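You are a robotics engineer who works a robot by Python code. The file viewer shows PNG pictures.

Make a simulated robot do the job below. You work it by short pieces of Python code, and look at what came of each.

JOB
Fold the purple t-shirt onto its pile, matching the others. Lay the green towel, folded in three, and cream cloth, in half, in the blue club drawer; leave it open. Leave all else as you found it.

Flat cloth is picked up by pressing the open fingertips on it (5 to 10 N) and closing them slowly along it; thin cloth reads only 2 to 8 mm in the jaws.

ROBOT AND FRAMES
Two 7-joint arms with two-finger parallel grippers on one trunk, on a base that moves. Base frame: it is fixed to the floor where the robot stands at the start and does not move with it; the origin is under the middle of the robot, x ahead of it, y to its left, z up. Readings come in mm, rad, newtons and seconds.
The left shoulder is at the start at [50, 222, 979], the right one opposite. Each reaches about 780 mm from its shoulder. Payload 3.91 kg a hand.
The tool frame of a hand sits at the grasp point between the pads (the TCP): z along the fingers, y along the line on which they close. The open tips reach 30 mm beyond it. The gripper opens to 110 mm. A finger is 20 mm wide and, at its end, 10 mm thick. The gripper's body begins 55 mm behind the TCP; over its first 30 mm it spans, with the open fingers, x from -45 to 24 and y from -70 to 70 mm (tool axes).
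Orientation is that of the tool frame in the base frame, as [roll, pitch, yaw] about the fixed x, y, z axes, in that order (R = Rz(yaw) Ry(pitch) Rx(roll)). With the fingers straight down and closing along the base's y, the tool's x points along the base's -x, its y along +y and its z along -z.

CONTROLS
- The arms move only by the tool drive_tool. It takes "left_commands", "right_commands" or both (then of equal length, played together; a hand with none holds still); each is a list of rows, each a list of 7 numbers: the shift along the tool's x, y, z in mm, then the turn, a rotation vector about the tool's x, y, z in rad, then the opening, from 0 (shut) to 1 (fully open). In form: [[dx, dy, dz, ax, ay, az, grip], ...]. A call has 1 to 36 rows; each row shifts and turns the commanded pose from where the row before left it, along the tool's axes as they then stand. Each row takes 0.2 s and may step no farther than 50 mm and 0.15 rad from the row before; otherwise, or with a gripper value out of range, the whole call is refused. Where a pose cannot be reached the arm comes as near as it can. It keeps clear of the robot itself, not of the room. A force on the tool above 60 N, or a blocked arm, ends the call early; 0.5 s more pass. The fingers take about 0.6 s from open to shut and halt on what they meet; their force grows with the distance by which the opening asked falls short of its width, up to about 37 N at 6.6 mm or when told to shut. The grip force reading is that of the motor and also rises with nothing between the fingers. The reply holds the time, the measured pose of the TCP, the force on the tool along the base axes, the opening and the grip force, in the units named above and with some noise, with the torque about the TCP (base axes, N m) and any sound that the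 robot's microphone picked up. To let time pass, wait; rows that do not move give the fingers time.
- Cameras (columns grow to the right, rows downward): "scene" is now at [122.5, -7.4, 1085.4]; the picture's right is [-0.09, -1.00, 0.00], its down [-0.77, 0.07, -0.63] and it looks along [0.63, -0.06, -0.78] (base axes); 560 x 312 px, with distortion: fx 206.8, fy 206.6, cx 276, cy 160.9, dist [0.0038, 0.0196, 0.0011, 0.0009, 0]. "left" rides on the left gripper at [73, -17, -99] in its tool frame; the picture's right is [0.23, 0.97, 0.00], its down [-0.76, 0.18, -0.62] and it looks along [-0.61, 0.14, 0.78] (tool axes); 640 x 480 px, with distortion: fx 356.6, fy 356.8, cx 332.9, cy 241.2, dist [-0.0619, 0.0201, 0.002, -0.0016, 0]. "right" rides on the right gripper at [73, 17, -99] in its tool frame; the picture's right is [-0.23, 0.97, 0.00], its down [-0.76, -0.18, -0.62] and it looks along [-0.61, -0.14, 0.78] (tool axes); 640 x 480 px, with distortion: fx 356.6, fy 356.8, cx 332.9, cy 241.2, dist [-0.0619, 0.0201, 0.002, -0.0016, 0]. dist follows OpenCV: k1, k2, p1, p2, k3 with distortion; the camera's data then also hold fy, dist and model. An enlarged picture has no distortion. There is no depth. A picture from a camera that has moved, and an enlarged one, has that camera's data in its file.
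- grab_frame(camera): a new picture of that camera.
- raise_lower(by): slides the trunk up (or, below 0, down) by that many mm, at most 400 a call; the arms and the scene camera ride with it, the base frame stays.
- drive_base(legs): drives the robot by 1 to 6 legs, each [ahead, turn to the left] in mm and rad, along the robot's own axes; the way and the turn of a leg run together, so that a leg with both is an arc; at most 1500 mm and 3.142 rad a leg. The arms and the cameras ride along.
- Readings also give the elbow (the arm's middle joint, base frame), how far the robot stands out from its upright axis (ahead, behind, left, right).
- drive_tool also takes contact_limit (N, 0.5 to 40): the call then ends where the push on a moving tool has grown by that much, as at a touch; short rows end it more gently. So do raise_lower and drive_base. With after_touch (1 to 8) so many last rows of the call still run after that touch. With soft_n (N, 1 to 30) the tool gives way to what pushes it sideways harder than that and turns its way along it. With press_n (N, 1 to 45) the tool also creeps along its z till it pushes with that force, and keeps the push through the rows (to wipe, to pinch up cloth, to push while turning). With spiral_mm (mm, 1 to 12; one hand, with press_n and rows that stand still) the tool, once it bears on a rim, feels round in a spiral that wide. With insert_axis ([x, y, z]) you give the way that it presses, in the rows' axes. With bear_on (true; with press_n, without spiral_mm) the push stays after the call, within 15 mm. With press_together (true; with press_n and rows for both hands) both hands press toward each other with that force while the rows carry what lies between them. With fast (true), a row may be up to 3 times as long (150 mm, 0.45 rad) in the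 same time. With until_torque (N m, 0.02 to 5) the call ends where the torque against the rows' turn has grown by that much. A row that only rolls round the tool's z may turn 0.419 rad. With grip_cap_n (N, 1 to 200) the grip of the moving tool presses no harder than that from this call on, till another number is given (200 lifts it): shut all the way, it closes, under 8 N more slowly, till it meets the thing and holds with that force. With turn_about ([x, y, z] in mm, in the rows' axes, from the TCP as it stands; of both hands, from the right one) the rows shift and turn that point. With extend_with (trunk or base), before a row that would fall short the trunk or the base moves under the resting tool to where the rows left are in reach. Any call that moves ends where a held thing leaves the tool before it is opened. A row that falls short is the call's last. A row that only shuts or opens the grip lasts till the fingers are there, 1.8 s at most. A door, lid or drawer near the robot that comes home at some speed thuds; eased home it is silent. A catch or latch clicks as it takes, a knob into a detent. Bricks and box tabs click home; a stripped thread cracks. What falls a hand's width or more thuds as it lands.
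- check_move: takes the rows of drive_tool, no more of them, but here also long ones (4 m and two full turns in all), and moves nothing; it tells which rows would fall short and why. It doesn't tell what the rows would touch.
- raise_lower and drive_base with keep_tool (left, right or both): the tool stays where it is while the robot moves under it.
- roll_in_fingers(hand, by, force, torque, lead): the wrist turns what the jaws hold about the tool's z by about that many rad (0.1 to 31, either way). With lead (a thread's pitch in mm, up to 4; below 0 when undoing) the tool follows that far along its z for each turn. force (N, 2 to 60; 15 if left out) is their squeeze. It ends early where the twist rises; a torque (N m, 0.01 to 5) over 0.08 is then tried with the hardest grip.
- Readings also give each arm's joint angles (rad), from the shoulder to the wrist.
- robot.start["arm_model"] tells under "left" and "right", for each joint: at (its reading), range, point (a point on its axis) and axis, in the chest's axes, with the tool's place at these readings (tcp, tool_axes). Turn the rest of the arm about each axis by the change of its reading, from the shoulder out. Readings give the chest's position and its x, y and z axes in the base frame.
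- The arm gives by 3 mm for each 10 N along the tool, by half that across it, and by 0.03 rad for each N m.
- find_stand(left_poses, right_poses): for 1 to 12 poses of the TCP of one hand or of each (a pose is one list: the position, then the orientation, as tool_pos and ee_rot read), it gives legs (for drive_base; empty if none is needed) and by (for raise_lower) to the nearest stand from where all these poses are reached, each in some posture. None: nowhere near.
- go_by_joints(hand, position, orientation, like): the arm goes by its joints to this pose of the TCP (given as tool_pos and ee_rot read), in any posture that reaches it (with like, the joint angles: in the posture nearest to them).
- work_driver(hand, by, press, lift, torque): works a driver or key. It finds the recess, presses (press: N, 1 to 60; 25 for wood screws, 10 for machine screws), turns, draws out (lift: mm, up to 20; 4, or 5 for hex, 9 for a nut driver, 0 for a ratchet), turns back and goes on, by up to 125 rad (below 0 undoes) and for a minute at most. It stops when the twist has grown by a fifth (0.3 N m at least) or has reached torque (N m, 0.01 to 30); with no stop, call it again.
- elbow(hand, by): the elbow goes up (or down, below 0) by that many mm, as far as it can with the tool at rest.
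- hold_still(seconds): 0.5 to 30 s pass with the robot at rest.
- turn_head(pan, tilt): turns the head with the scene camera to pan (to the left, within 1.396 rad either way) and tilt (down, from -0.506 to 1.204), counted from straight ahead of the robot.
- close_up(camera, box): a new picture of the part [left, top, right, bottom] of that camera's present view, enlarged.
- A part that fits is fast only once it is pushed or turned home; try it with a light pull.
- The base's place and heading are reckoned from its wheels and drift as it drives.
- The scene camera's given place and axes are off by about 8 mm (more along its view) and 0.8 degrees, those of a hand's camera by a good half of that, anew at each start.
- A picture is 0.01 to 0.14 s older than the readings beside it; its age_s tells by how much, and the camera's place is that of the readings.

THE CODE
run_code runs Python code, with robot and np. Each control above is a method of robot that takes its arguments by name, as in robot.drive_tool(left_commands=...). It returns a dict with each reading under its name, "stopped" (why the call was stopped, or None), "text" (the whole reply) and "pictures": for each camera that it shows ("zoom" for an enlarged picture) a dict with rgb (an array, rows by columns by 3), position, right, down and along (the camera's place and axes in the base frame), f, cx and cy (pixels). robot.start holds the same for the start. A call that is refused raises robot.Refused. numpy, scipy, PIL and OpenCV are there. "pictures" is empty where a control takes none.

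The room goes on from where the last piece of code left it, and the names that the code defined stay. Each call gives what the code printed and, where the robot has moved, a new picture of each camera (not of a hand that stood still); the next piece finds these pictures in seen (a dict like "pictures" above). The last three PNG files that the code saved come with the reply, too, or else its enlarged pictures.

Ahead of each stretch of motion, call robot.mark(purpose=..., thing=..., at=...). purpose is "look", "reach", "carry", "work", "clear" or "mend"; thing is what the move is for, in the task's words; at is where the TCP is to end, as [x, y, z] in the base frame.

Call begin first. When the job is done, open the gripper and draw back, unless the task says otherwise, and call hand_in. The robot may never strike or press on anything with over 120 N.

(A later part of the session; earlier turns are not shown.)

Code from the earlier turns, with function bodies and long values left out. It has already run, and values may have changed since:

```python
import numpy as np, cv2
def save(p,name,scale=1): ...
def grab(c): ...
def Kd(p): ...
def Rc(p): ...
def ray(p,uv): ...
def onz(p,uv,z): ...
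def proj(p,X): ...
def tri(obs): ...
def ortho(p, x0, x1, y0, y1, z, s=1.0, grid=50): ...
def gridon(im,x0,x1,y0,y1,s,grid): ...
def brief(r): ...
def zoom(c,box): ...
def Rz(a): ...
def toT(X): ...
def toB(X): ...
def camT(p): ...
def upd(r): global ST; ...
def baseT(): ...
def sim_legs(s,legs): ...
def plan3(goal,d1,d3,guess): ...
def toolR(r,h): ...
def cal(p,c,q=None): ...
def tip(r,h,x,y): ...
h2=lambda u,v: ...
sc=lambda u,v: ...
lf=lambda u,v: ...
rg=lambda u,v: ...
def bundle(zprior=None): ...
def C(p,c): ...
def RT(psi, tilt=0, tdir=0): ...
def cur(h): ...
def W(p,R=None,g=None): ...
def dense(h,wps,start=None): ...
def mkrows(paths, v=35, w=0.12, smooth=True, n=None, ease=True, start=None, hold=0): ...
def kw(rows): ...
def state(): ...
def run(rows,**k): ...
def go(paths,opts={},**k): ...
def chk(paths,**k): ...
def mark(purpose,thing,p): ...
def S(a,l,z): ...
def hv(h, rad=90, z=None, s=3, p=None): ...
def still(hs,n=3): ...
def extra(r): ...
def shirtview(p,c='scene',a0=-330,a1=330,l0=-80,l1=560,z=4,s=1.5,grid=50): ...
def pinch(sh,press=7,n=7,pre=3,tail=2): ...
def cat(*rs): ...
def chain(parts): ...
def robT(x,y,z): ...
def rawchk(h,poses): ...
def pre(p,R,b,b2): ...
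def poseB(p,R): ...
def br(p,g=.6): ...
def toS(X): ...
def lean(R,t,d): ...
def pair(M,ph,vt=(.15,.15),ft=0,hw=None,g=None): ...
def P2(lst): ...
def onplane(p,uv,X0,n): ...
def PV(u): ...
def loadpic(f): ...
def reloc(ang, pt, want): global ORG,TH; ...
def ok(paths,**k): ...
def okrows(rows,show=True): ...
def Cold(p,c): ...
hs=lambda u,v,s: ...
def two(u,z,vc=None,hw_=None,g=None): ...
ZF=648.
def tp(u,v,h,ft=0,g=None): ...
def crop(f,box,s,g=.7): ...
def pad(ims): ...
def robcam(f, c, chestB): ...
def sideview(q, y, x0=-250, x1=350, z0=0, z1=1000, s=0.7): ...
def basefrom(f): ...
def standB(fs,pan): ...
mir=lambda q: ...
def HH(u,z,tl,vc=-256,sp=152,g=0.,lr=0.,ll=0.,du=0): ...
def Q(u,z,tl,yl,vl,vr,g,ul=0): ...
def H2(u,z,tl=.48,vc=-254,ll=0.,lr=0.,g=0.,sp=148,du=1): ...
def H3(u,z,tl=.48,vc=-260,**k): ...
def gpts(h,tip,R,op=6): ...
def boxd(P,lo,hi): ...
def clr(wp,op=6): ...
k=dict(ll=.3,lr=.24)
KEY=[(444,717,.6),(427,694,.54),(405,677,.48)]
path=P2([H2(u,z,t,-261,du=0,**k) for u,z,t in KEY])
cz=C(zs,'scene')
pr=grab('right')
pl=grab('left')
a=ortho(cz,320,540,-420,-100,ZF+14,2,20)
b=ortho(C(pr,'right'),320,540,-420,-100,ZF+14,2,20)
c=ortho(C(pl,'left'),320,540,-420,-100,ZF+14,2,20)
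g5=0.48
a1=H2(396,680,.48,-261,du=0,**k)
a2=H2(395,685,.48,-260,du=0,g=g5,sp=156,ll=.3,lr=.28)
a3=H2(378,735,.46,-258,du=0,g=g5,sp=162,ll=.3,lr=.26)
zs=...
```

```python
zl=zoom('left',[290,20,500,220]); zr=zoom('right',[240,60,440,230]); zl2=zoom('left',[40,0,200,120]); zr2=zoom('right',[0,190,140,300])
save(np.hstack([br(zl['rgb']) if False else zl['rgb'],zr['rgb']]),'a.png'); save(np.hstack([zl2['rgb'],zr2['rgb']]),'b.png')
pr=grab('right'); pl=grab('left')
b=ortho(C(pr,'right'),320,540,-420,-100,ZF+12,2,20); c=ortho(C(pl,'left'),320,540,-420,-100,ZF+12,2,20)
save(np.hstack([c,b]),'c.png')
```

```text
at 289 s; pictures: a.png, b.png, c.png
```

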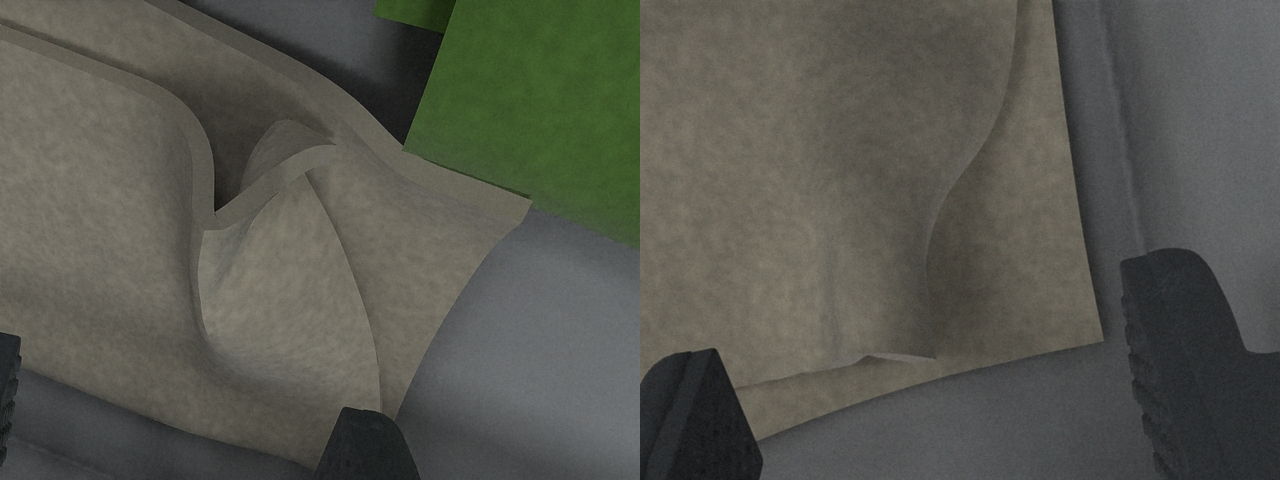

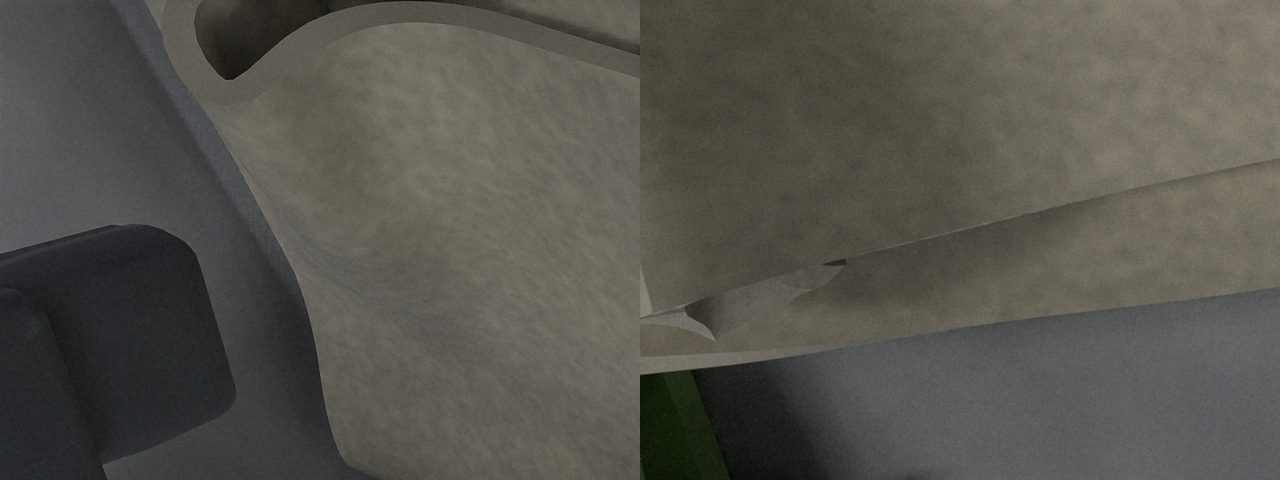

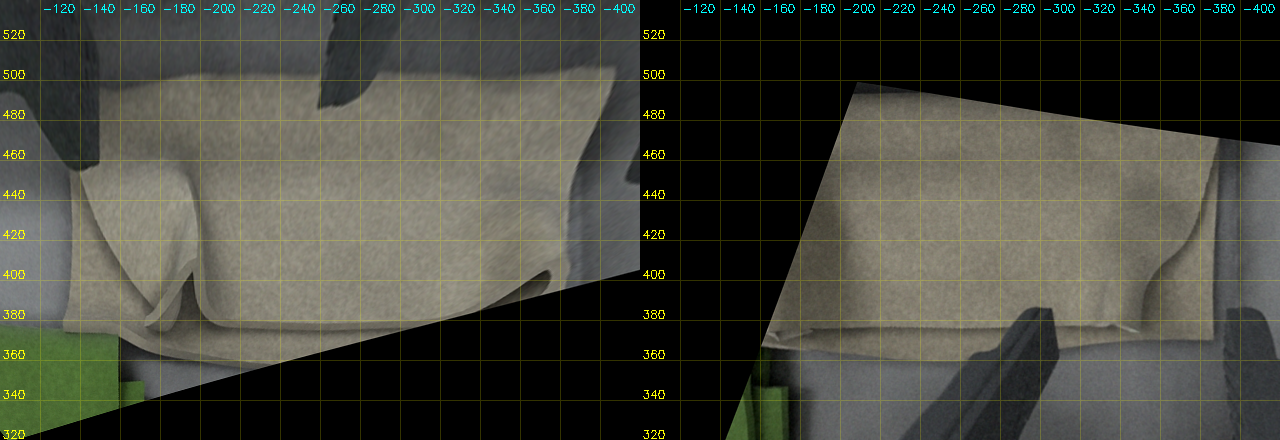

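```python
cl=C(zl,'left');cl2=C(zl2,'left');cr=C(zr,'right');cr2=C(zr2,'right')
print('R crest',tri([(cl2,(228,103)),(cr,(228,355))]))
print('R outer',tri([(cl2,(165,45)),(cr,(296,358))]))
print('L foot',tri([(cl,(336,143)),(cr2,(76,339))]))
print('L corner',tri([(cl,(283,120)),(cr2,(205,262))]))
for nm,uv in(('apex',(205,230)),('inner foot',(170,110)),('leg',(275,180)),('flat edge',(60,65))):
    print(nm,[onplane(cl,uv,[u,0,0],np.array([1.,0,0]))[0].round() for u in(372,380)])
for nm,uv in(('r in foot',(400,22)),('r mid',(300,50))):
    print(nm,[onplane(cl2,uv,[u,0,0],np.array([1.,0,0]))[0].round() for u in(376,380)])
```

```text
R crest (array([ 379.93 , -333.087,  689.065]), [np.float64(1.3348088371166391), np.float64(1.3348088371165674)])
R outer (array([ 377.048, -345.257,  685.526]), [np.float64(1.8960643630556364), np.float64(1.8960643630556577)])
L foot (array([ 370.73 , -172.082,  665.523]), [np.float64(1.4873307312672297), np.float64(1.4873307312672415)])
L corner (array([ 375.864, -184.82 ,  658.124]), [np.float64(1.0277953152939798), np.float64(1.0277953152938881)])
apex [array([ 372., -186.,  699.]), array([ 380., -188.,  691.])]
inner foot [array([ 372., -204.,  672.]), array([ 380., -208.,  662.])]
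leg [array([ 372., -179.,  681.]), array([ 380., -180.,  672.])]
flat edge [array([ 372., -230.,  670.]), array([ 380., -235.,  660.])]
r in foot [array([ 376., -316.,  669.]), array([ 380., -322.,  664.])]
r mid [array([ 376., -324.,  681.]), array([ 380., -330.,  676.])]
at 289 s; pictures: none, as the robot has not moved
```

```python
RRm=lean(RT(np.pi-.2,.46,-.2),.18,-np.pi/2)
pL_,RL_,_=cur('left')
def WR(u,v,z,g): return W([u,v,z],RRm,g)
LW=W([356,-134,738],RL_,0.42)
for q in[(388,-335,678),(388,-340,665)]: print(clr({'left':LW,'right':WR(*q,0)},45))
P={'left':[W([364,-145,738],RL_,.44),LW],'right':[WR(383,-335,706,.42),WR(388,-335,678,.40)]}
full={'left':P['left']+[LW]*3,'right':P['right']+[WR(388,-328,703,0),WR(388,-305,665,0),WR(388,-340,665,0)]}
if ok(full):
    mark('mend','cream cloth',[388,-335,678])
    r=go(P,v=16); print(r['stopped']); state()
```

```text
[ 88. 236.  35.  38.  24.  88.]
[ 88. 236.  35.  32.  14.  86.]
None
L tip [ 355.7 -134.7  738.6] z-axis [ 0.44 -0.33 -0.83] psi 0.00 open 47.2 gripF 0.1 F [-0.8 -0.1  1.4] q [0.958, 0.15, -1.887, 1.396, 0.326, -1.007, 2.101] elb [ 316.  188. 1056.]
R tip [ 388.  -335.2  678.1] z-axis [ 0.44 -0.25 -0.86] psi 3.03 open 44.3 gripF 0.0 F [-0.3  0.1 -0.3] q [1.04, 0.396, -2.053, 1.004, -2.531, 0.574, 1.246] elb [ 106. -341. 1081.]
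base [-42.631  64.418  -0.372] chest z 1231.7 t 290.9
at 291 s; pictures: scene, right, left
```

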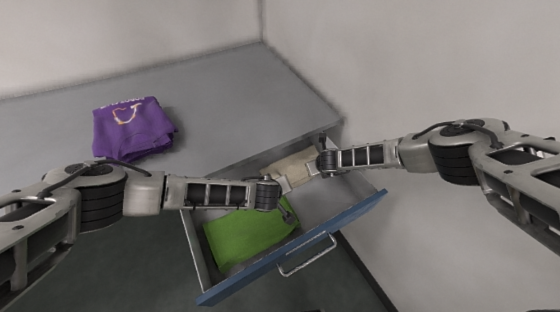

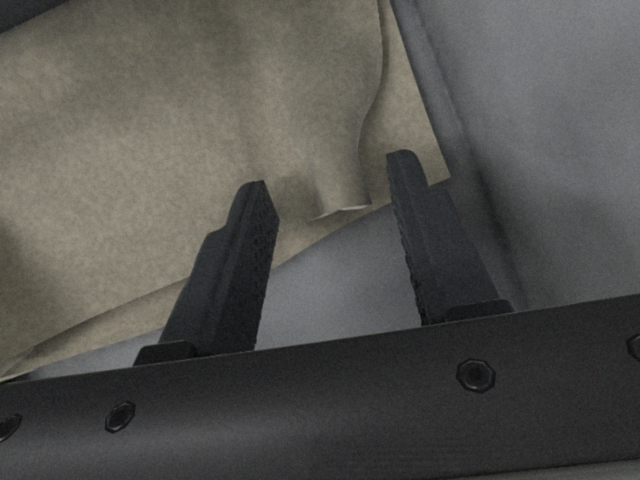

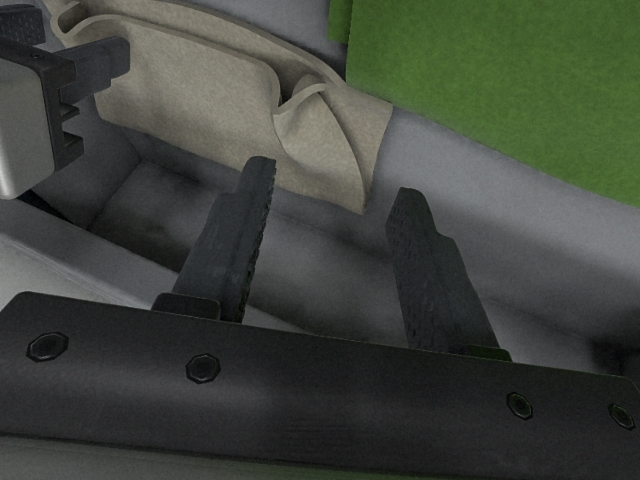

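```python
zl2=zoom('left',[0,0,160,120]); zl=zoom('left',[240,30,400,150]); zr=zoom('right',[230,120,440,270])
im=zl2['rgb'].copy(); c2=C(zl2,'left')
t,R,g=cur('right')
for x in(-10,0,10):
    for zz_ in(0,10,20):
        q=proj(c2,t+R@np.array([x,0,-zz_]));q=np.array(q).ravel()
        cv2.circle(im,(int(q[0]),int(q[1])),2,(255,0,0),-1)
save(np.hstack([im,zl['rgb']]),'a.png'); save(zr['rgb'],'b.png')
```

```text
at 291 s; pictures: a.png, b.png
```

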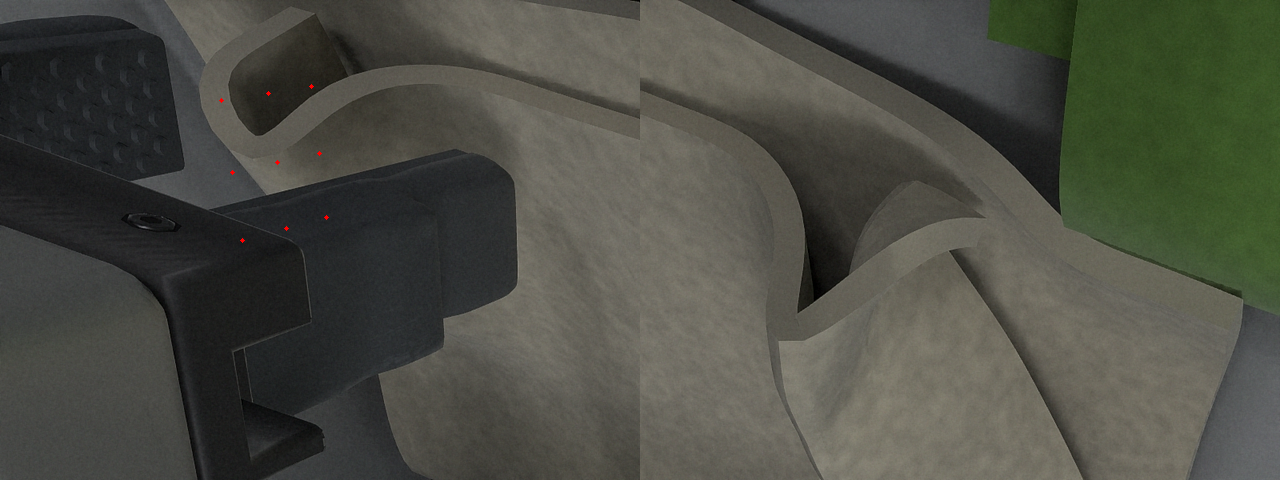

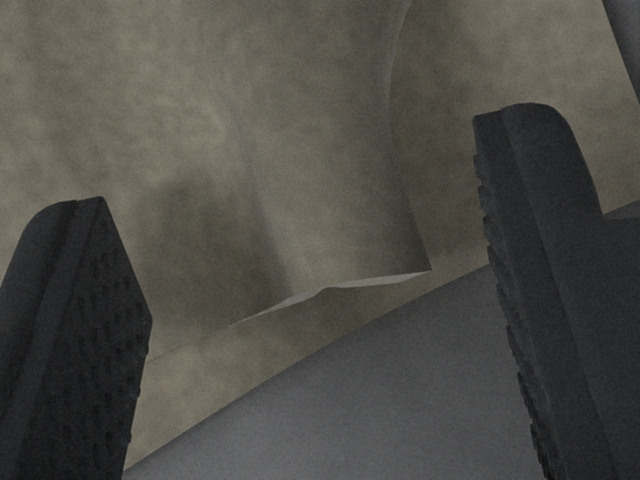

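```python
mark('mend','cream cloth',[388,-308,667])
rows=chain([({'right':[WR(388,-334,679,0)]},dict(n=3,ease=False,hold=2)),({'right':[WR(388,-330,700,0)]},dict(v=9))])
r=run(rows); print(r['stopped']); state()
zl2=zoom('left',[0,0,160,120]); zr=zoom('right',[230,100,460,270])
save(np.hstack([zl2['rgb'],zr['rgb']]),'a.png')
```

```text
None
L tip [ 355.7 -134.9  738.4] z-axis [ 0.44 -0.33 -0.84] psi 0.00 open 47.2 gripF 0.1 F [-0.6 -0.1  1.3] q [0.958, 0.15, -1.887, 1.396, 0.328, -1.005, 2.1] elb [ 316.  188. 1056.]
R tip [ 387.6 -330.   700.9] z-axis [ 0.44 -0.25 -0.86] psi 3.03 open 5.8 gripF 4.8 F [-0.5  0.5 -1.5] q [1.089, 0.447, -2.039, 1.131, -2.541, 0.646, 1.255] elb [ 103. -355. 1096.]
base [-42.631  64.418  -0.372] chest z 1231.7 t 293.3
at 293 s; pictures: scene, right, a.png
```

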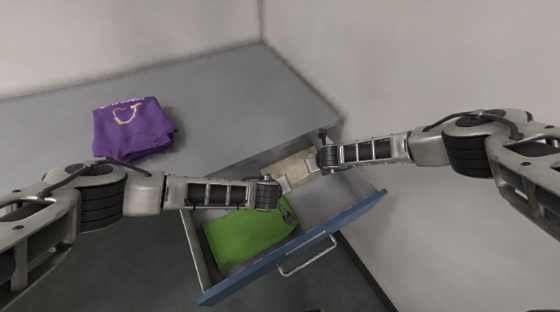

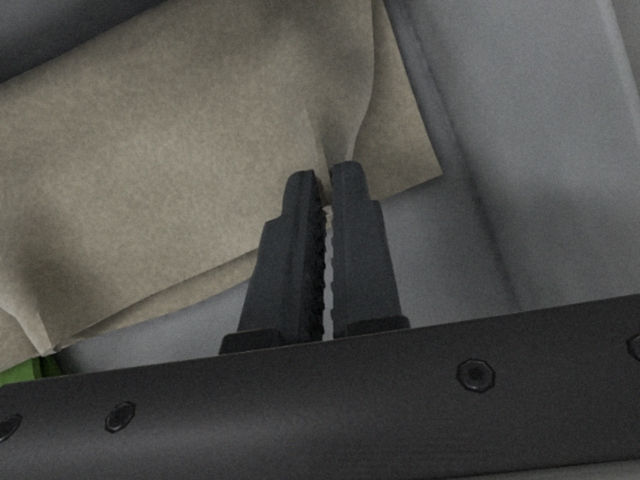

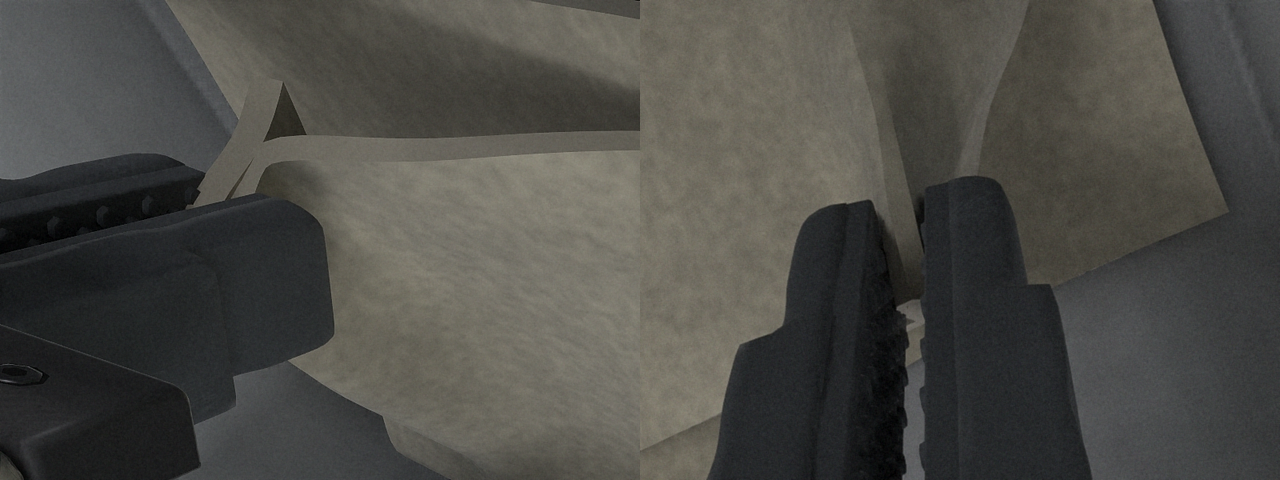

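```python
P={'right':[WR(388,-337,686,0),WR(388,-328,673,0),WR(388,-314,665,0)]}
r=go(P,v=7); print(r['stopped']); state()
zl2=zoom('left',[20,0,180,120]); zr=zoom('right',[230,100,460,270])
save(np.hstack([zl2['rgb'],zr['rgb']]),'a.png')
```

```text
None
L tip [ 355.6 -134.8  738.5] z-axis [ 0.44 -0.33 -0.84] psi 0.00 open 47.2 gripF 0.0 F [-0.7 -0.1  1.4] q [0.958, 0.15, -1.887, 1.396, 0.328, -1.005, 2.1] elb [ 316.  188. 1056.]
R tip [ 388.  -314.8  665.1] z-axis [ 0.43 -0.25 -0.87] psi 3.04 open 5.8 gripF 5.0 F [-0.5 -1.6  3.6] q [0.995, 0.342, -2.025, 0.956, -2.55, 0.602, 1.25] elb [ 110. -324. 1068.]
base [-42.631  64.418  -0.372] chest z 1231.8 t 295.4
at 295 s; pictures: scene, right, a.png
```

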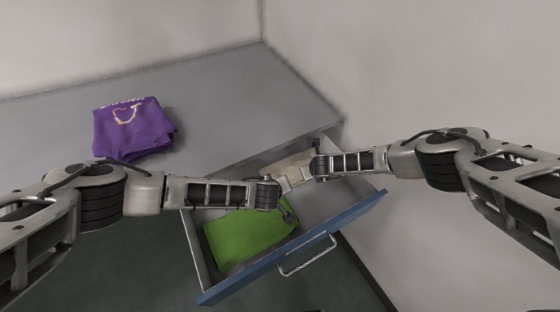

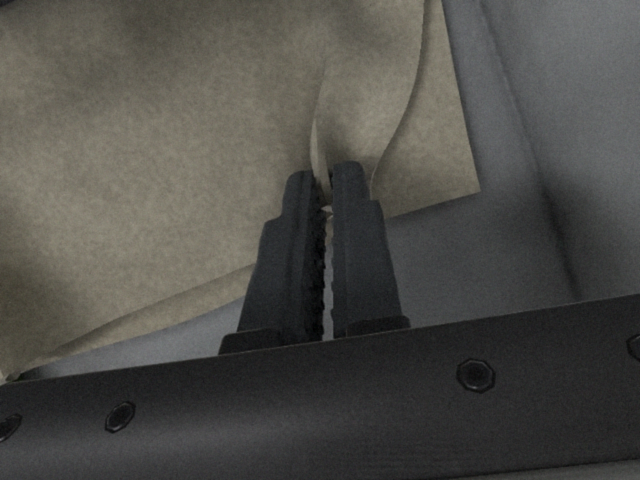

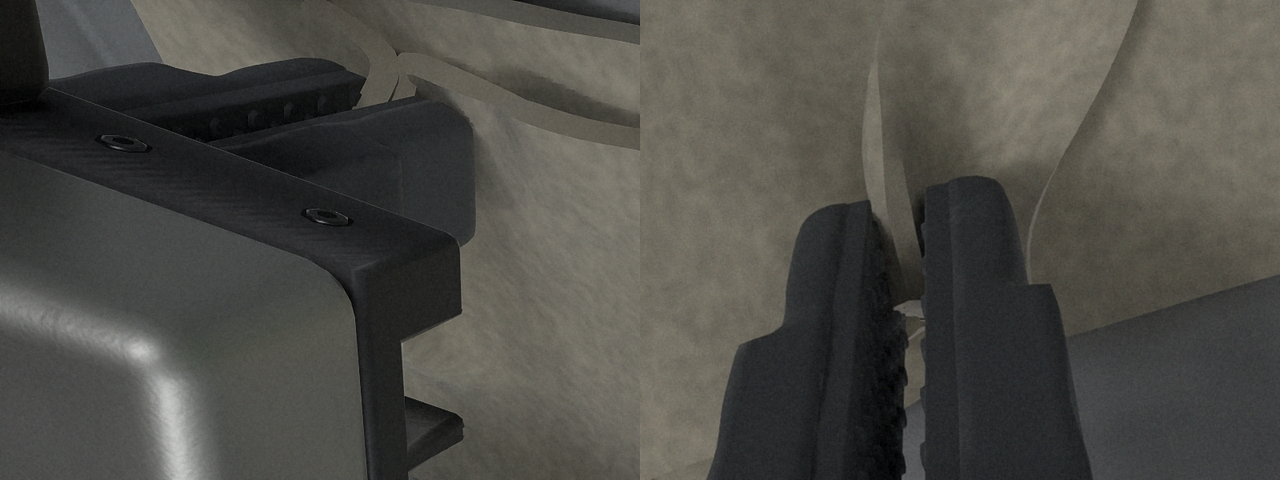

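```python
rows=chain([({'right':[WR(387,-322,667,0),WR(386,-339,667,0)]},dict(v=7)),({'right':[WR(386,-342,670,.36)]},dict(n=3,ease=False,hold=1)),({'right':[WR(384,-340,700,.4)]},dict(v=14))])
print(clr({'left':LW,'right':WR(386,-342,668,0)},45))
r=run(rows); print(r['stopped']); state()
zl2=zoom('left',[0,0,160,120]); zr=zoom('right',[230,100,460,270])
save(np.hstack([zl2['rgb'],zr['rgb']]),'a.png')
```

```text
[ 88. 236.  35.  35.  13.  84.]
None
L tip [ 355.7 -134.8  738.4] z-axis [ 0.44 -0.33 -0.84] psi 0.00 open 47.2 gripF 0.1 F [-1.6 -0.1  1.6] q [0.958, 0.15, -1.887, 1.395, 0.326, -1.005, 2.1] elb [ 316.  188. 1056.]
R tip [ 384.1 -339.3  699.2] z-axis [ 0.43 -0.24 -0.87] psi 3.03 open 42.5 gripF 0.0 F [-0.9  1.  -0.4] q [1.087, 0.464, -2.04, 1.122, -2.525, 0.62, 1.236] elb [ 100. -358. 1097.]
base [-42.631  64.418  -0.372] chest z 1232.0 t 298.7
at 299 s; pictures: scene, right, a.png
```

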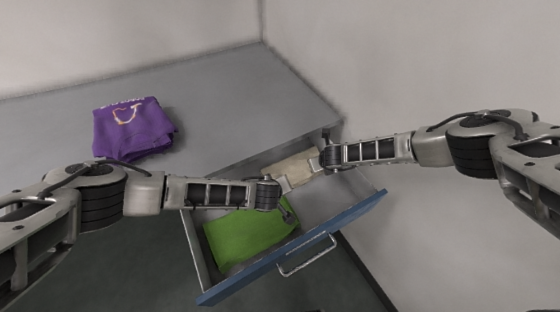

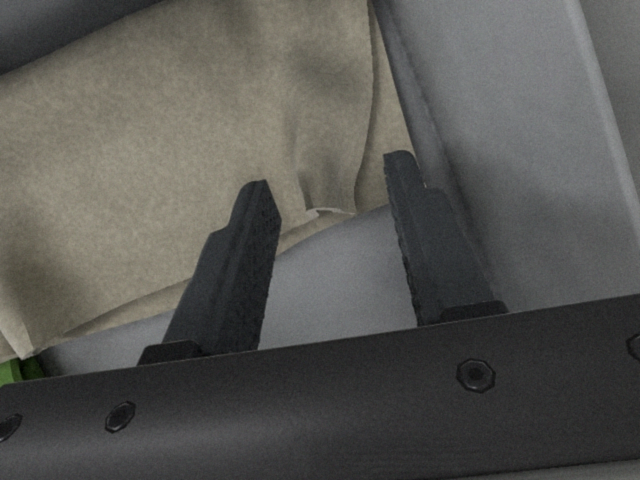

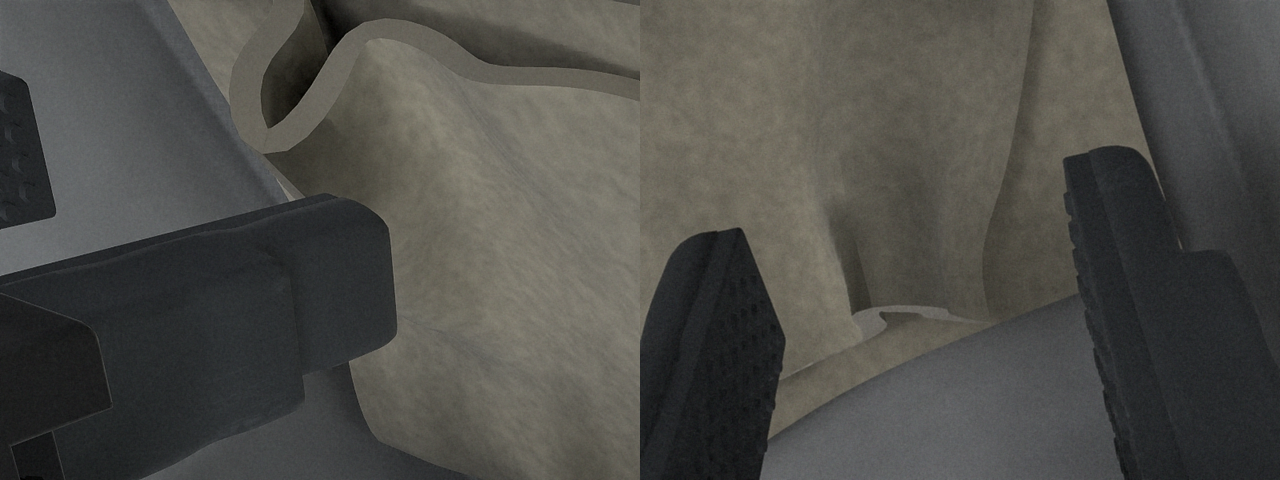

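```python
c2=C(zl2,'left');cr=C(zr,'right')
print('crest',tri([(c2,(264,152)),(cr,(262,307))]))
print('corner',onz(cr,(350,320),658),onz(cr,(350,320),663))
pr=grab('right');pl=grab('left')
zl3=zoom('left',[30,0,110,60])
save(np.hstack([ortho(C(pr,'right'),340,500,-420,-260,ZF+9,4,20),ortho(C(pr,'right'),340,500,-420,-260,ZF,4,20)]),'a.png')
# body half width from the hand camera
t,R,g=cur('left');c=C(pl,'left')
for uv in((20,293),(636,380)):
    X=onplane(c,uv,t-85*R[:,2],R[:,2])[0];print((R.T@(X-(t-30*R[:,2]))).round(1))
```

```text
crest (array([ 378.323, -332.846,  688.507]), [np.float64(2.42276626900281), np.float64(2.4227662690028104)])
corner [[ 365.663 -348.032  658.   ]] [[ 366.259 -347.627  663.   ]]
[ 21.8 -54.4 -55. ]
[ 22.3  56.3 -55. ]
at 299 s; pictures: a.png
```

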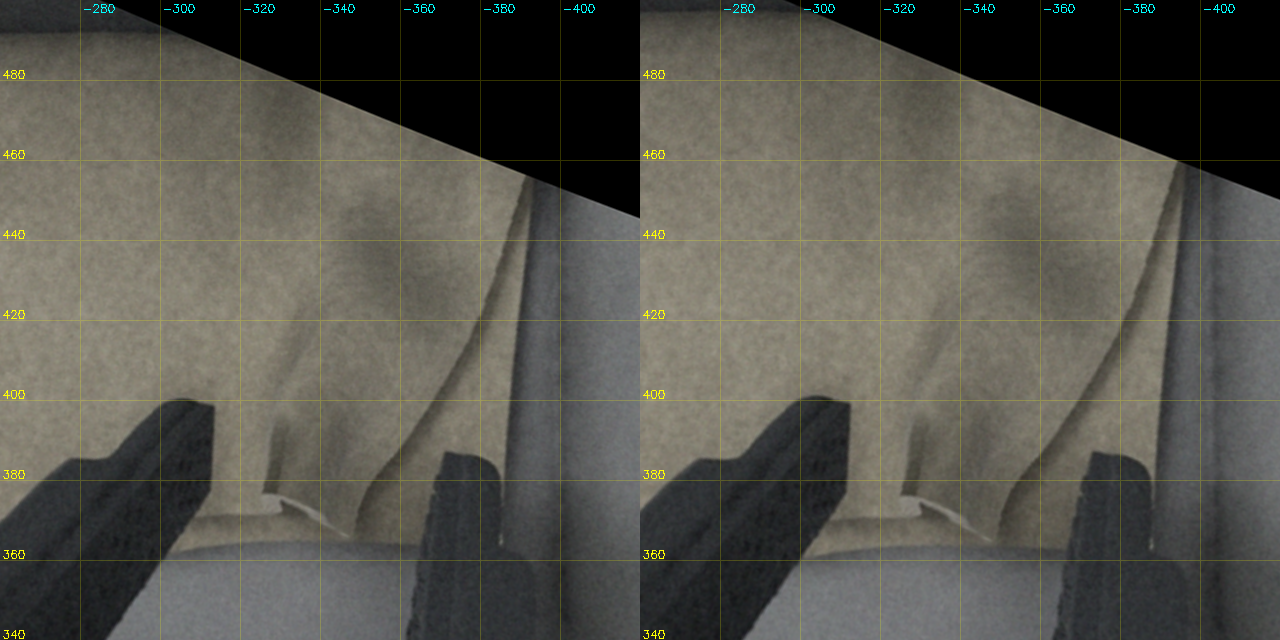

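```python
zs=zoom('scene',[255,135,345,205])
save(np.hstack([zl3['rgb'],grab('left')['rgb']]),'a.png'); save(zs['rgb'],'b.png',2)
a=ortho(C(pl,'left'),320,540,-420,-100,ZF+8,2,20); b=ortho(C(pr,'right'),320,540,-420,-100,ZF+8,2,20)
save(np.hstack([a,b]),'c.png')
```

```text
at 299 s; pictures: a.png, b.png, c.png
```

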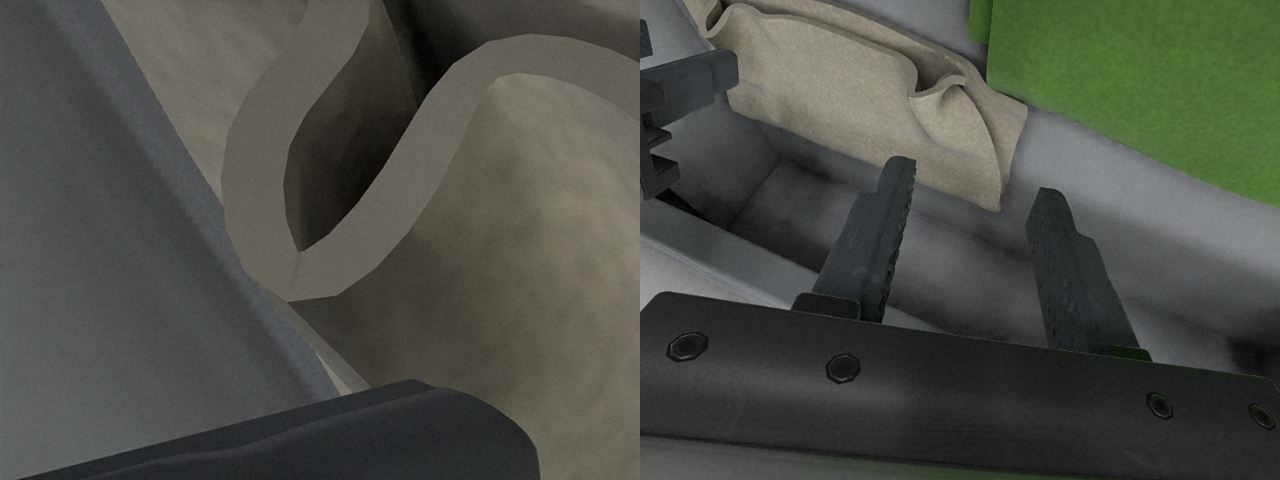

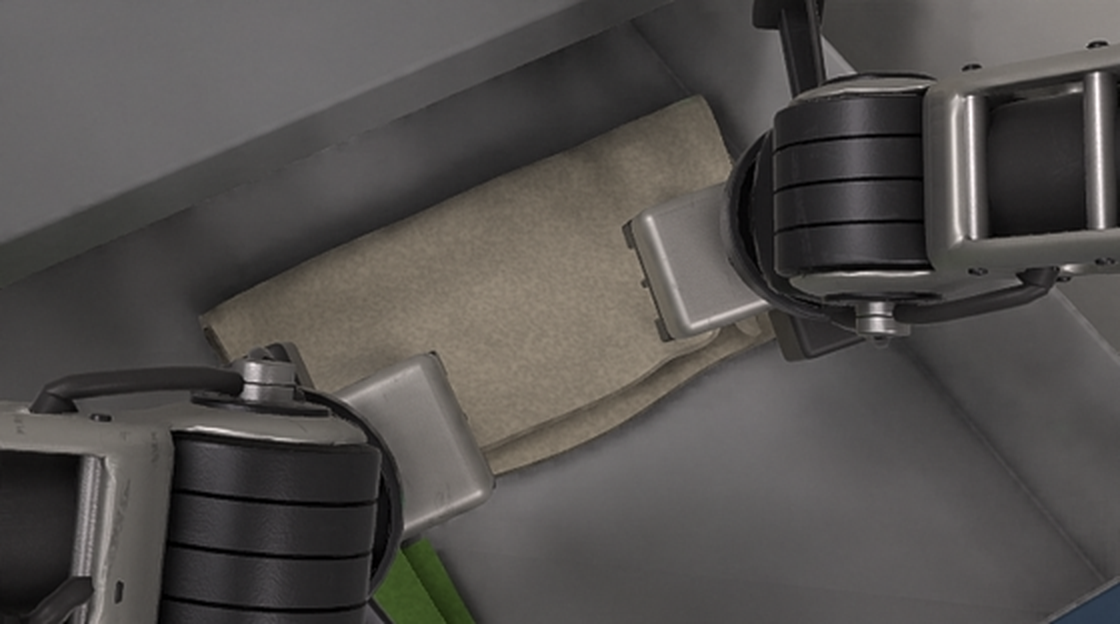

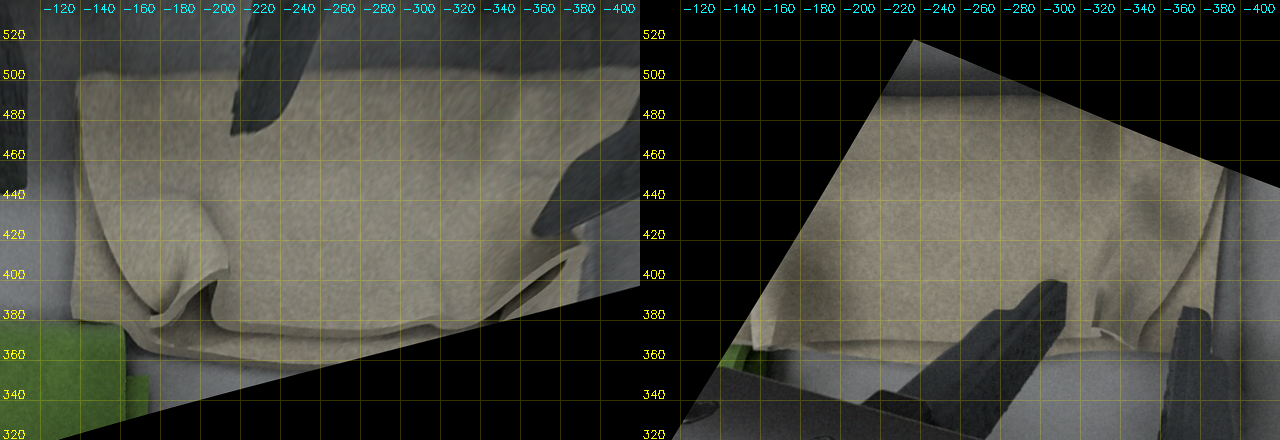

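```python
zl=zoom('left',[250,40,410,160]); zr2=zoom('right',[0,270,160,390])
save(np.hstack([zl['rgb'],zr2['rgb']]),'a.png')
zs=zoom('scene',[255,135,345,205])
save(ortho(C(zl,'left'),350,450,-230,-120,ZF+12,6,10),'b.png')
```

```text
at 299 s; pictures: a.png, b.png
```

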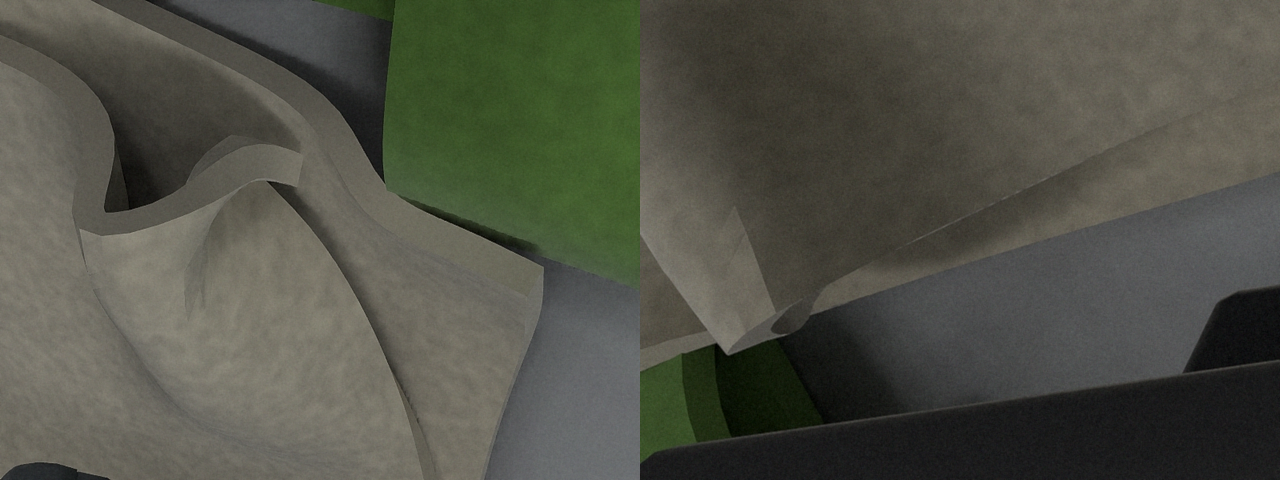

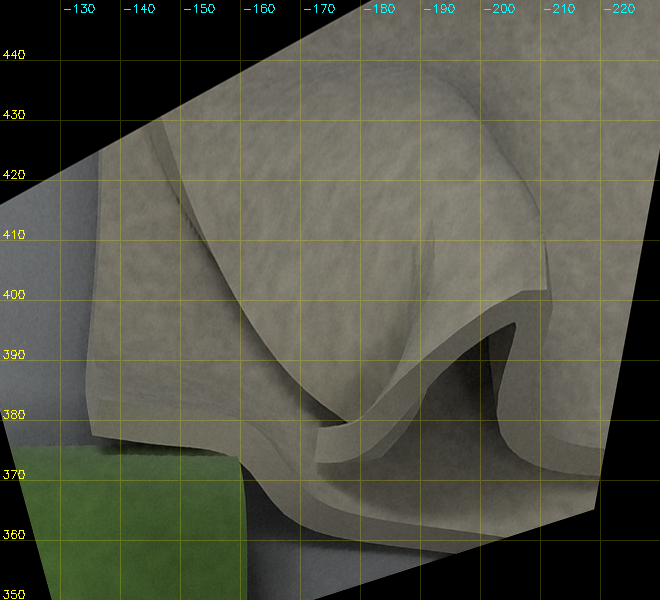

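```python
RRs=RT(np.pi,.42,0); RLs=lean(RT(-.1,.36,-.1),.26,-np.pi/2)
def at_outer(h,R,op,c):
    # tip middle so that the low corner of the outer finger is at c
    best=None
    for sg in(1,-1):
        y=R[:,1]*sg
        if (y[1]>0)==(h=='left'):
            for sx in(1,-1):
                d=y*(op/2+4)+R[:,0]*sx*7
                if best is None or d[2]<best[2]: best=d
    return np.array(c,float)-best
gL,gR=50/110,62/110
tL=at_outer('left',RLs,50,[393,-172,661]); tR=at_outer('right',RRs,62,[385,-349,660])
print(tL,tR)
eL=tL+[0,27,-3]; eR=tR+[0,-14.5,-3]
print(clr({'left':W(eL,RLs),'right':W(eR,RRs)},91), clr({'left':W(tL,RLs),'right':W(tR,RRs)},62))
P={'left':[W(tL+[-6,10,45],RLs,gL),W(tL+[0,3,18],RLs,gL),W(tL,RLs,gL)],'right':[W(tR+[-3,-6,36],RRs,gR),W(tR+[0,-3,18],RRs,gR),W(tR,RRs,gR)]}
full={'left':P['left']+[W(tL-[0,0,4],RLs,gL),W(eL,RLs,gL)],'right':P['right']+[W(tR-[0,0,4],RRs,gR),W(eR,RRs,91/110)]}
print(ok(full))
PL=gpts('left',tL,RLs,50);PR=gpts('right',tR,RRs,62);print(PL[:,1].min(),PR[:,1].max())
```

```text
[ 396.623 -199.883  670.969] [ 391.392 -314.     662.854]
[ 50. 174.  59.  23.   4. 105.] [ 49. 158.  60.  24.  18. 105.]
True
-243.85927773633617 -244.0
at 299 s; pictures: scene
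```

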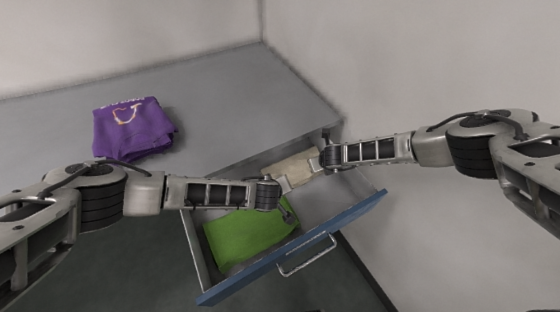

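```python
RLs=lean(RT(-.1,.36,-.1),.33,-np.pi/2)
tL=at_outer('left',RLs,50,[393,-172,661]); eL=tL+[0,27,-3]
P={'left':[W(tL+[-6,10,45],RLs,gL),W(tL+[0,3,18],RLs,gL),W(tL,RLs,gL)],'right':[W(tR+[-3,-6,36],RRs,gR),W(tR+[0,-3,18],RRs,gR),W(tR,RRs,gR)]}
full={'left':P['left']+[W(tL-[0,0,4],RLs,gL),W(eL,RLs,gL)],'right':P['right']+[W(tR-[0,0,4],RRs,gR),W(eR,RRs,91/110)]}
if ok(full):
    mark('mend','cream cloth',(tL+tR)/2)
    r=go(P,v=14); print(r['stopped']); state()
    zl=zoom('left',[250,110,490,290]); zr=zoom('right',[280,90,500,255])
    save(np.hstack([zl['rgb'],zr['rgb']]),'a.png')
```

```text
None
L tip [ 396.  -198.7  672.6] z-axis [ 0.35 -0.34 -0.87] psi 0.03 open 50.0 gripF 0.1 F [-0.1  1.3 -0.7] q [0.836, -0.234, -1.813, 0.51, 0.691, -0.567, 1.67] elb [ 245.   94. 1038.]
R tip [ 391.  -314.3  663.5] z-axis [ 0.41 -0.   -0.91] psi 3.14 open 60.5 gripF 0.0 F [-0.3  0.9  1.3] q [1.033, 0.372, -2.079, 0.841, -1.806, 0.319, 0.464] elb [ 110. -335. 1079.]
base [-42.631  64.418  -0.372] chest z 1233.0 t 301.3
at 301 s; pictures: scene, right, left, a.png
```

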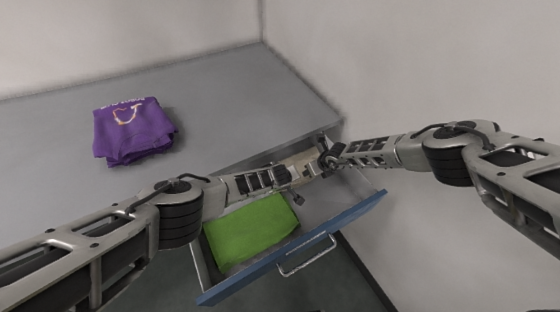

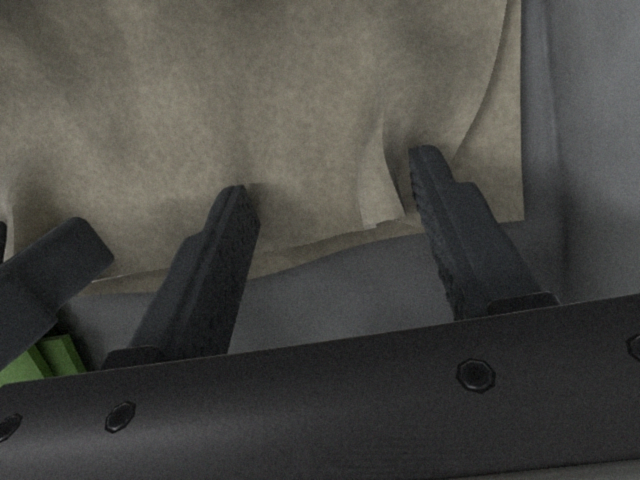

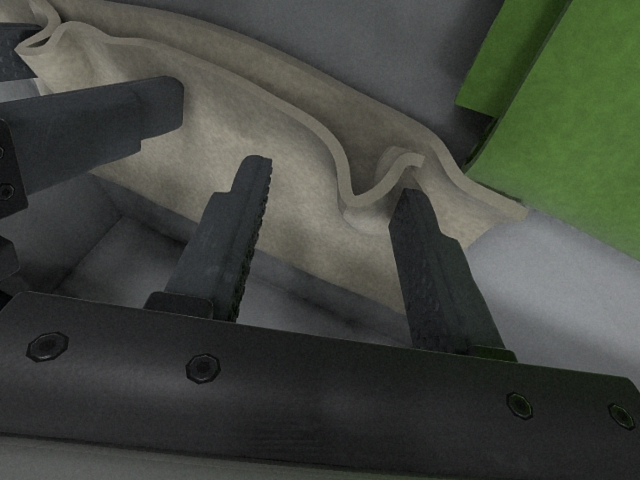

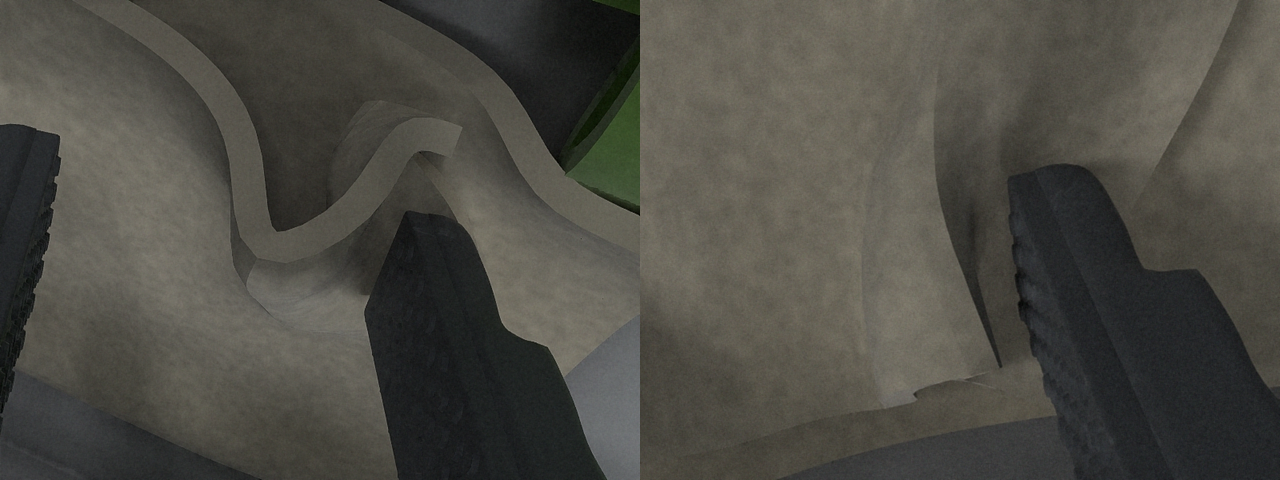

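```python
n=7;pre_=5
_,RL_,_=cur('left');_,RR_,_=cur('right')
dL=RL_.T@np.array([0,28.,0])/n; dR=RR_.T@np.array([0,-15.,0])/n
rows={'left':[[0,0,0,0,0,0,gL]]*pre_+[[*map(float,dL),0,0,0,gL]]*n+[[0,0,0,0,0,0,gL]],
      'right':[[0,0,0,0,0,0,gR]]*pre_+[[*map(float,dR),0,0,0,float(gR+(30/110)*(i+1)/n)] for i in range(n)]+[[0,0,0,0,0,0,float(gR+30/110)]]}
mark('mend','cream cloth',(eL+eR)/2)
r=run(rows,press_n=4.5); print(r['stopped']); state()
zl=zoom('left',[250,110,490,290]); zr=zoom('right',[300,90,560,285])
save(np.hstack([zl['rgb'],zr['rgb']]),'a.png')
```

```text
None
L tip [ 398.3 -176.8  667.6] z-axis [ 0.35 -0.34 -0.87] psi 0.03 open 49.3 gripF 0.1 F [-2.2 -4.9  7.2] q [0.838, -0.126, -1.815, 0.661, 0.607, -0.586, 1.754] elb [ 262.  120. 1034.]
R tip [ 393.4 -327.8  659.6] z-axis [ 0.41  0.   -0.91] psi -3.14 open 92.2 gripF 0.4 F [-1.3  2.9  3.4] q [0.997, 0.361, -2.016, 0.747, -1.642, 0.328, 0.236] elb [ 107. -330. 1071.]
base [-42.631  64.418  -0.372] chest z 1233.0 t 304.3
at 304 s; pictures: scene, right, left, a.png
```

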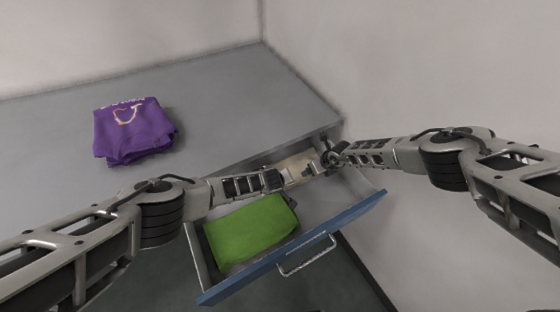

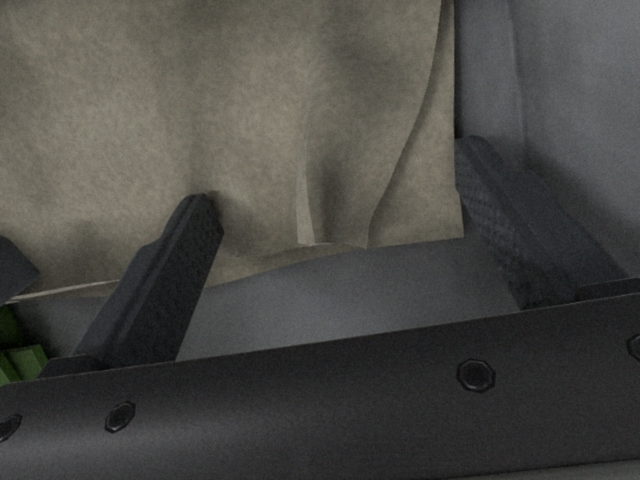

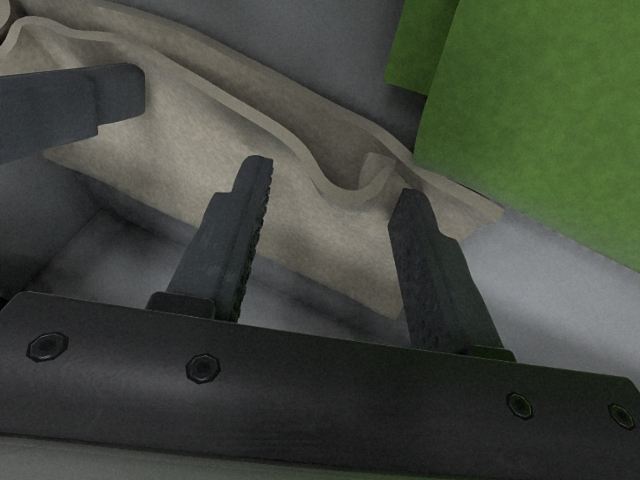

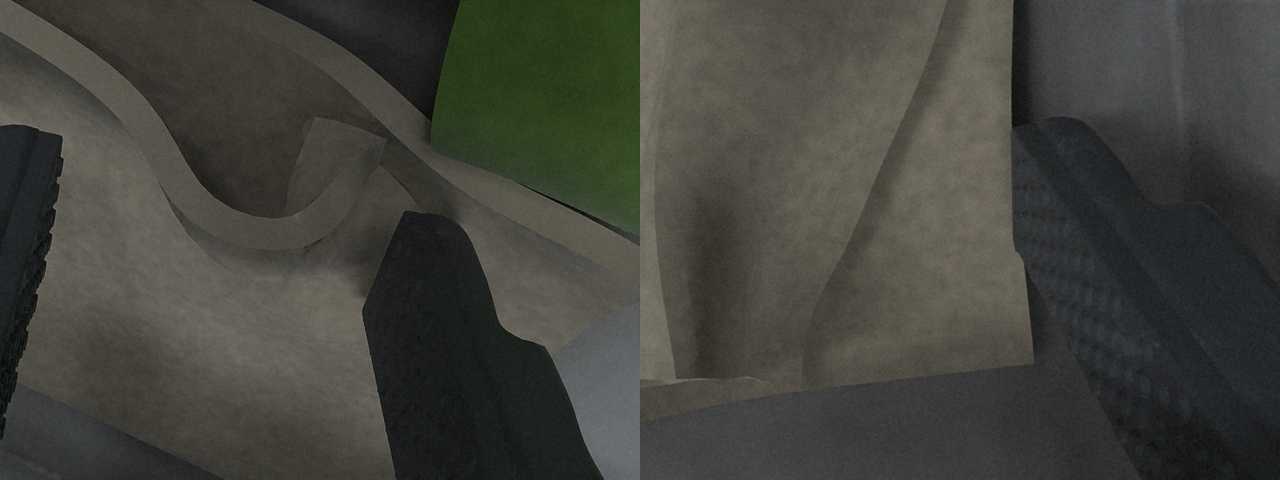

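```python
pr=grab('right');pl=grab('left')
a=ortho(C(pl,'left'),330,520,-420,-90,ZF+8,2,20); b=ortho(C(pr,'right'),330,520,-420,-90,ZF+8,2,20)
save(np.hstack([a,b]),'c.png')
cl=C(zl,'left')
for nm,uv in(('crest',(260,250)),('corner',(385,140)),('kink',(316,118)),('inner foot',(110,70))):
    print(nm,[onplane(cl,uv,[u,0,0],np.array([1.,0,0]))[0].round() for u in(372,378)])
cr=C(pr,'right')
for uv in((305,244),(366,248),(464,237)): print([onz(cr,uv,z)[0].round() for z in(655,670,685)])
```

```text
crest [array([ 372., -166.,  689.]), array([ 378., -167.,  684.])]
corner [array([ 372., -159.,  665.]), array([ 378., -159.,  659.])]
kink [array([ 372., -168.,  666.]), array([ 378., -169.,  660.])]
inner foot [array([ 372., -194.,  672.]), array([ 378., -196.,  666.])]
[array([ 372., -312.,  655.]), array([ 375., -315.,  670.]), array([ 379., -319.,  685.])]
[array([ 366., -336.,  655.]), array([ 370., -337.,  670.]), array([ 374., -338.,  685.])]
[array([ 363., -374.,  655.]), array([ 368., -371.,  670.]), array([ 372., -368.,  685.])]
at 304 s; pictures: c.png
```

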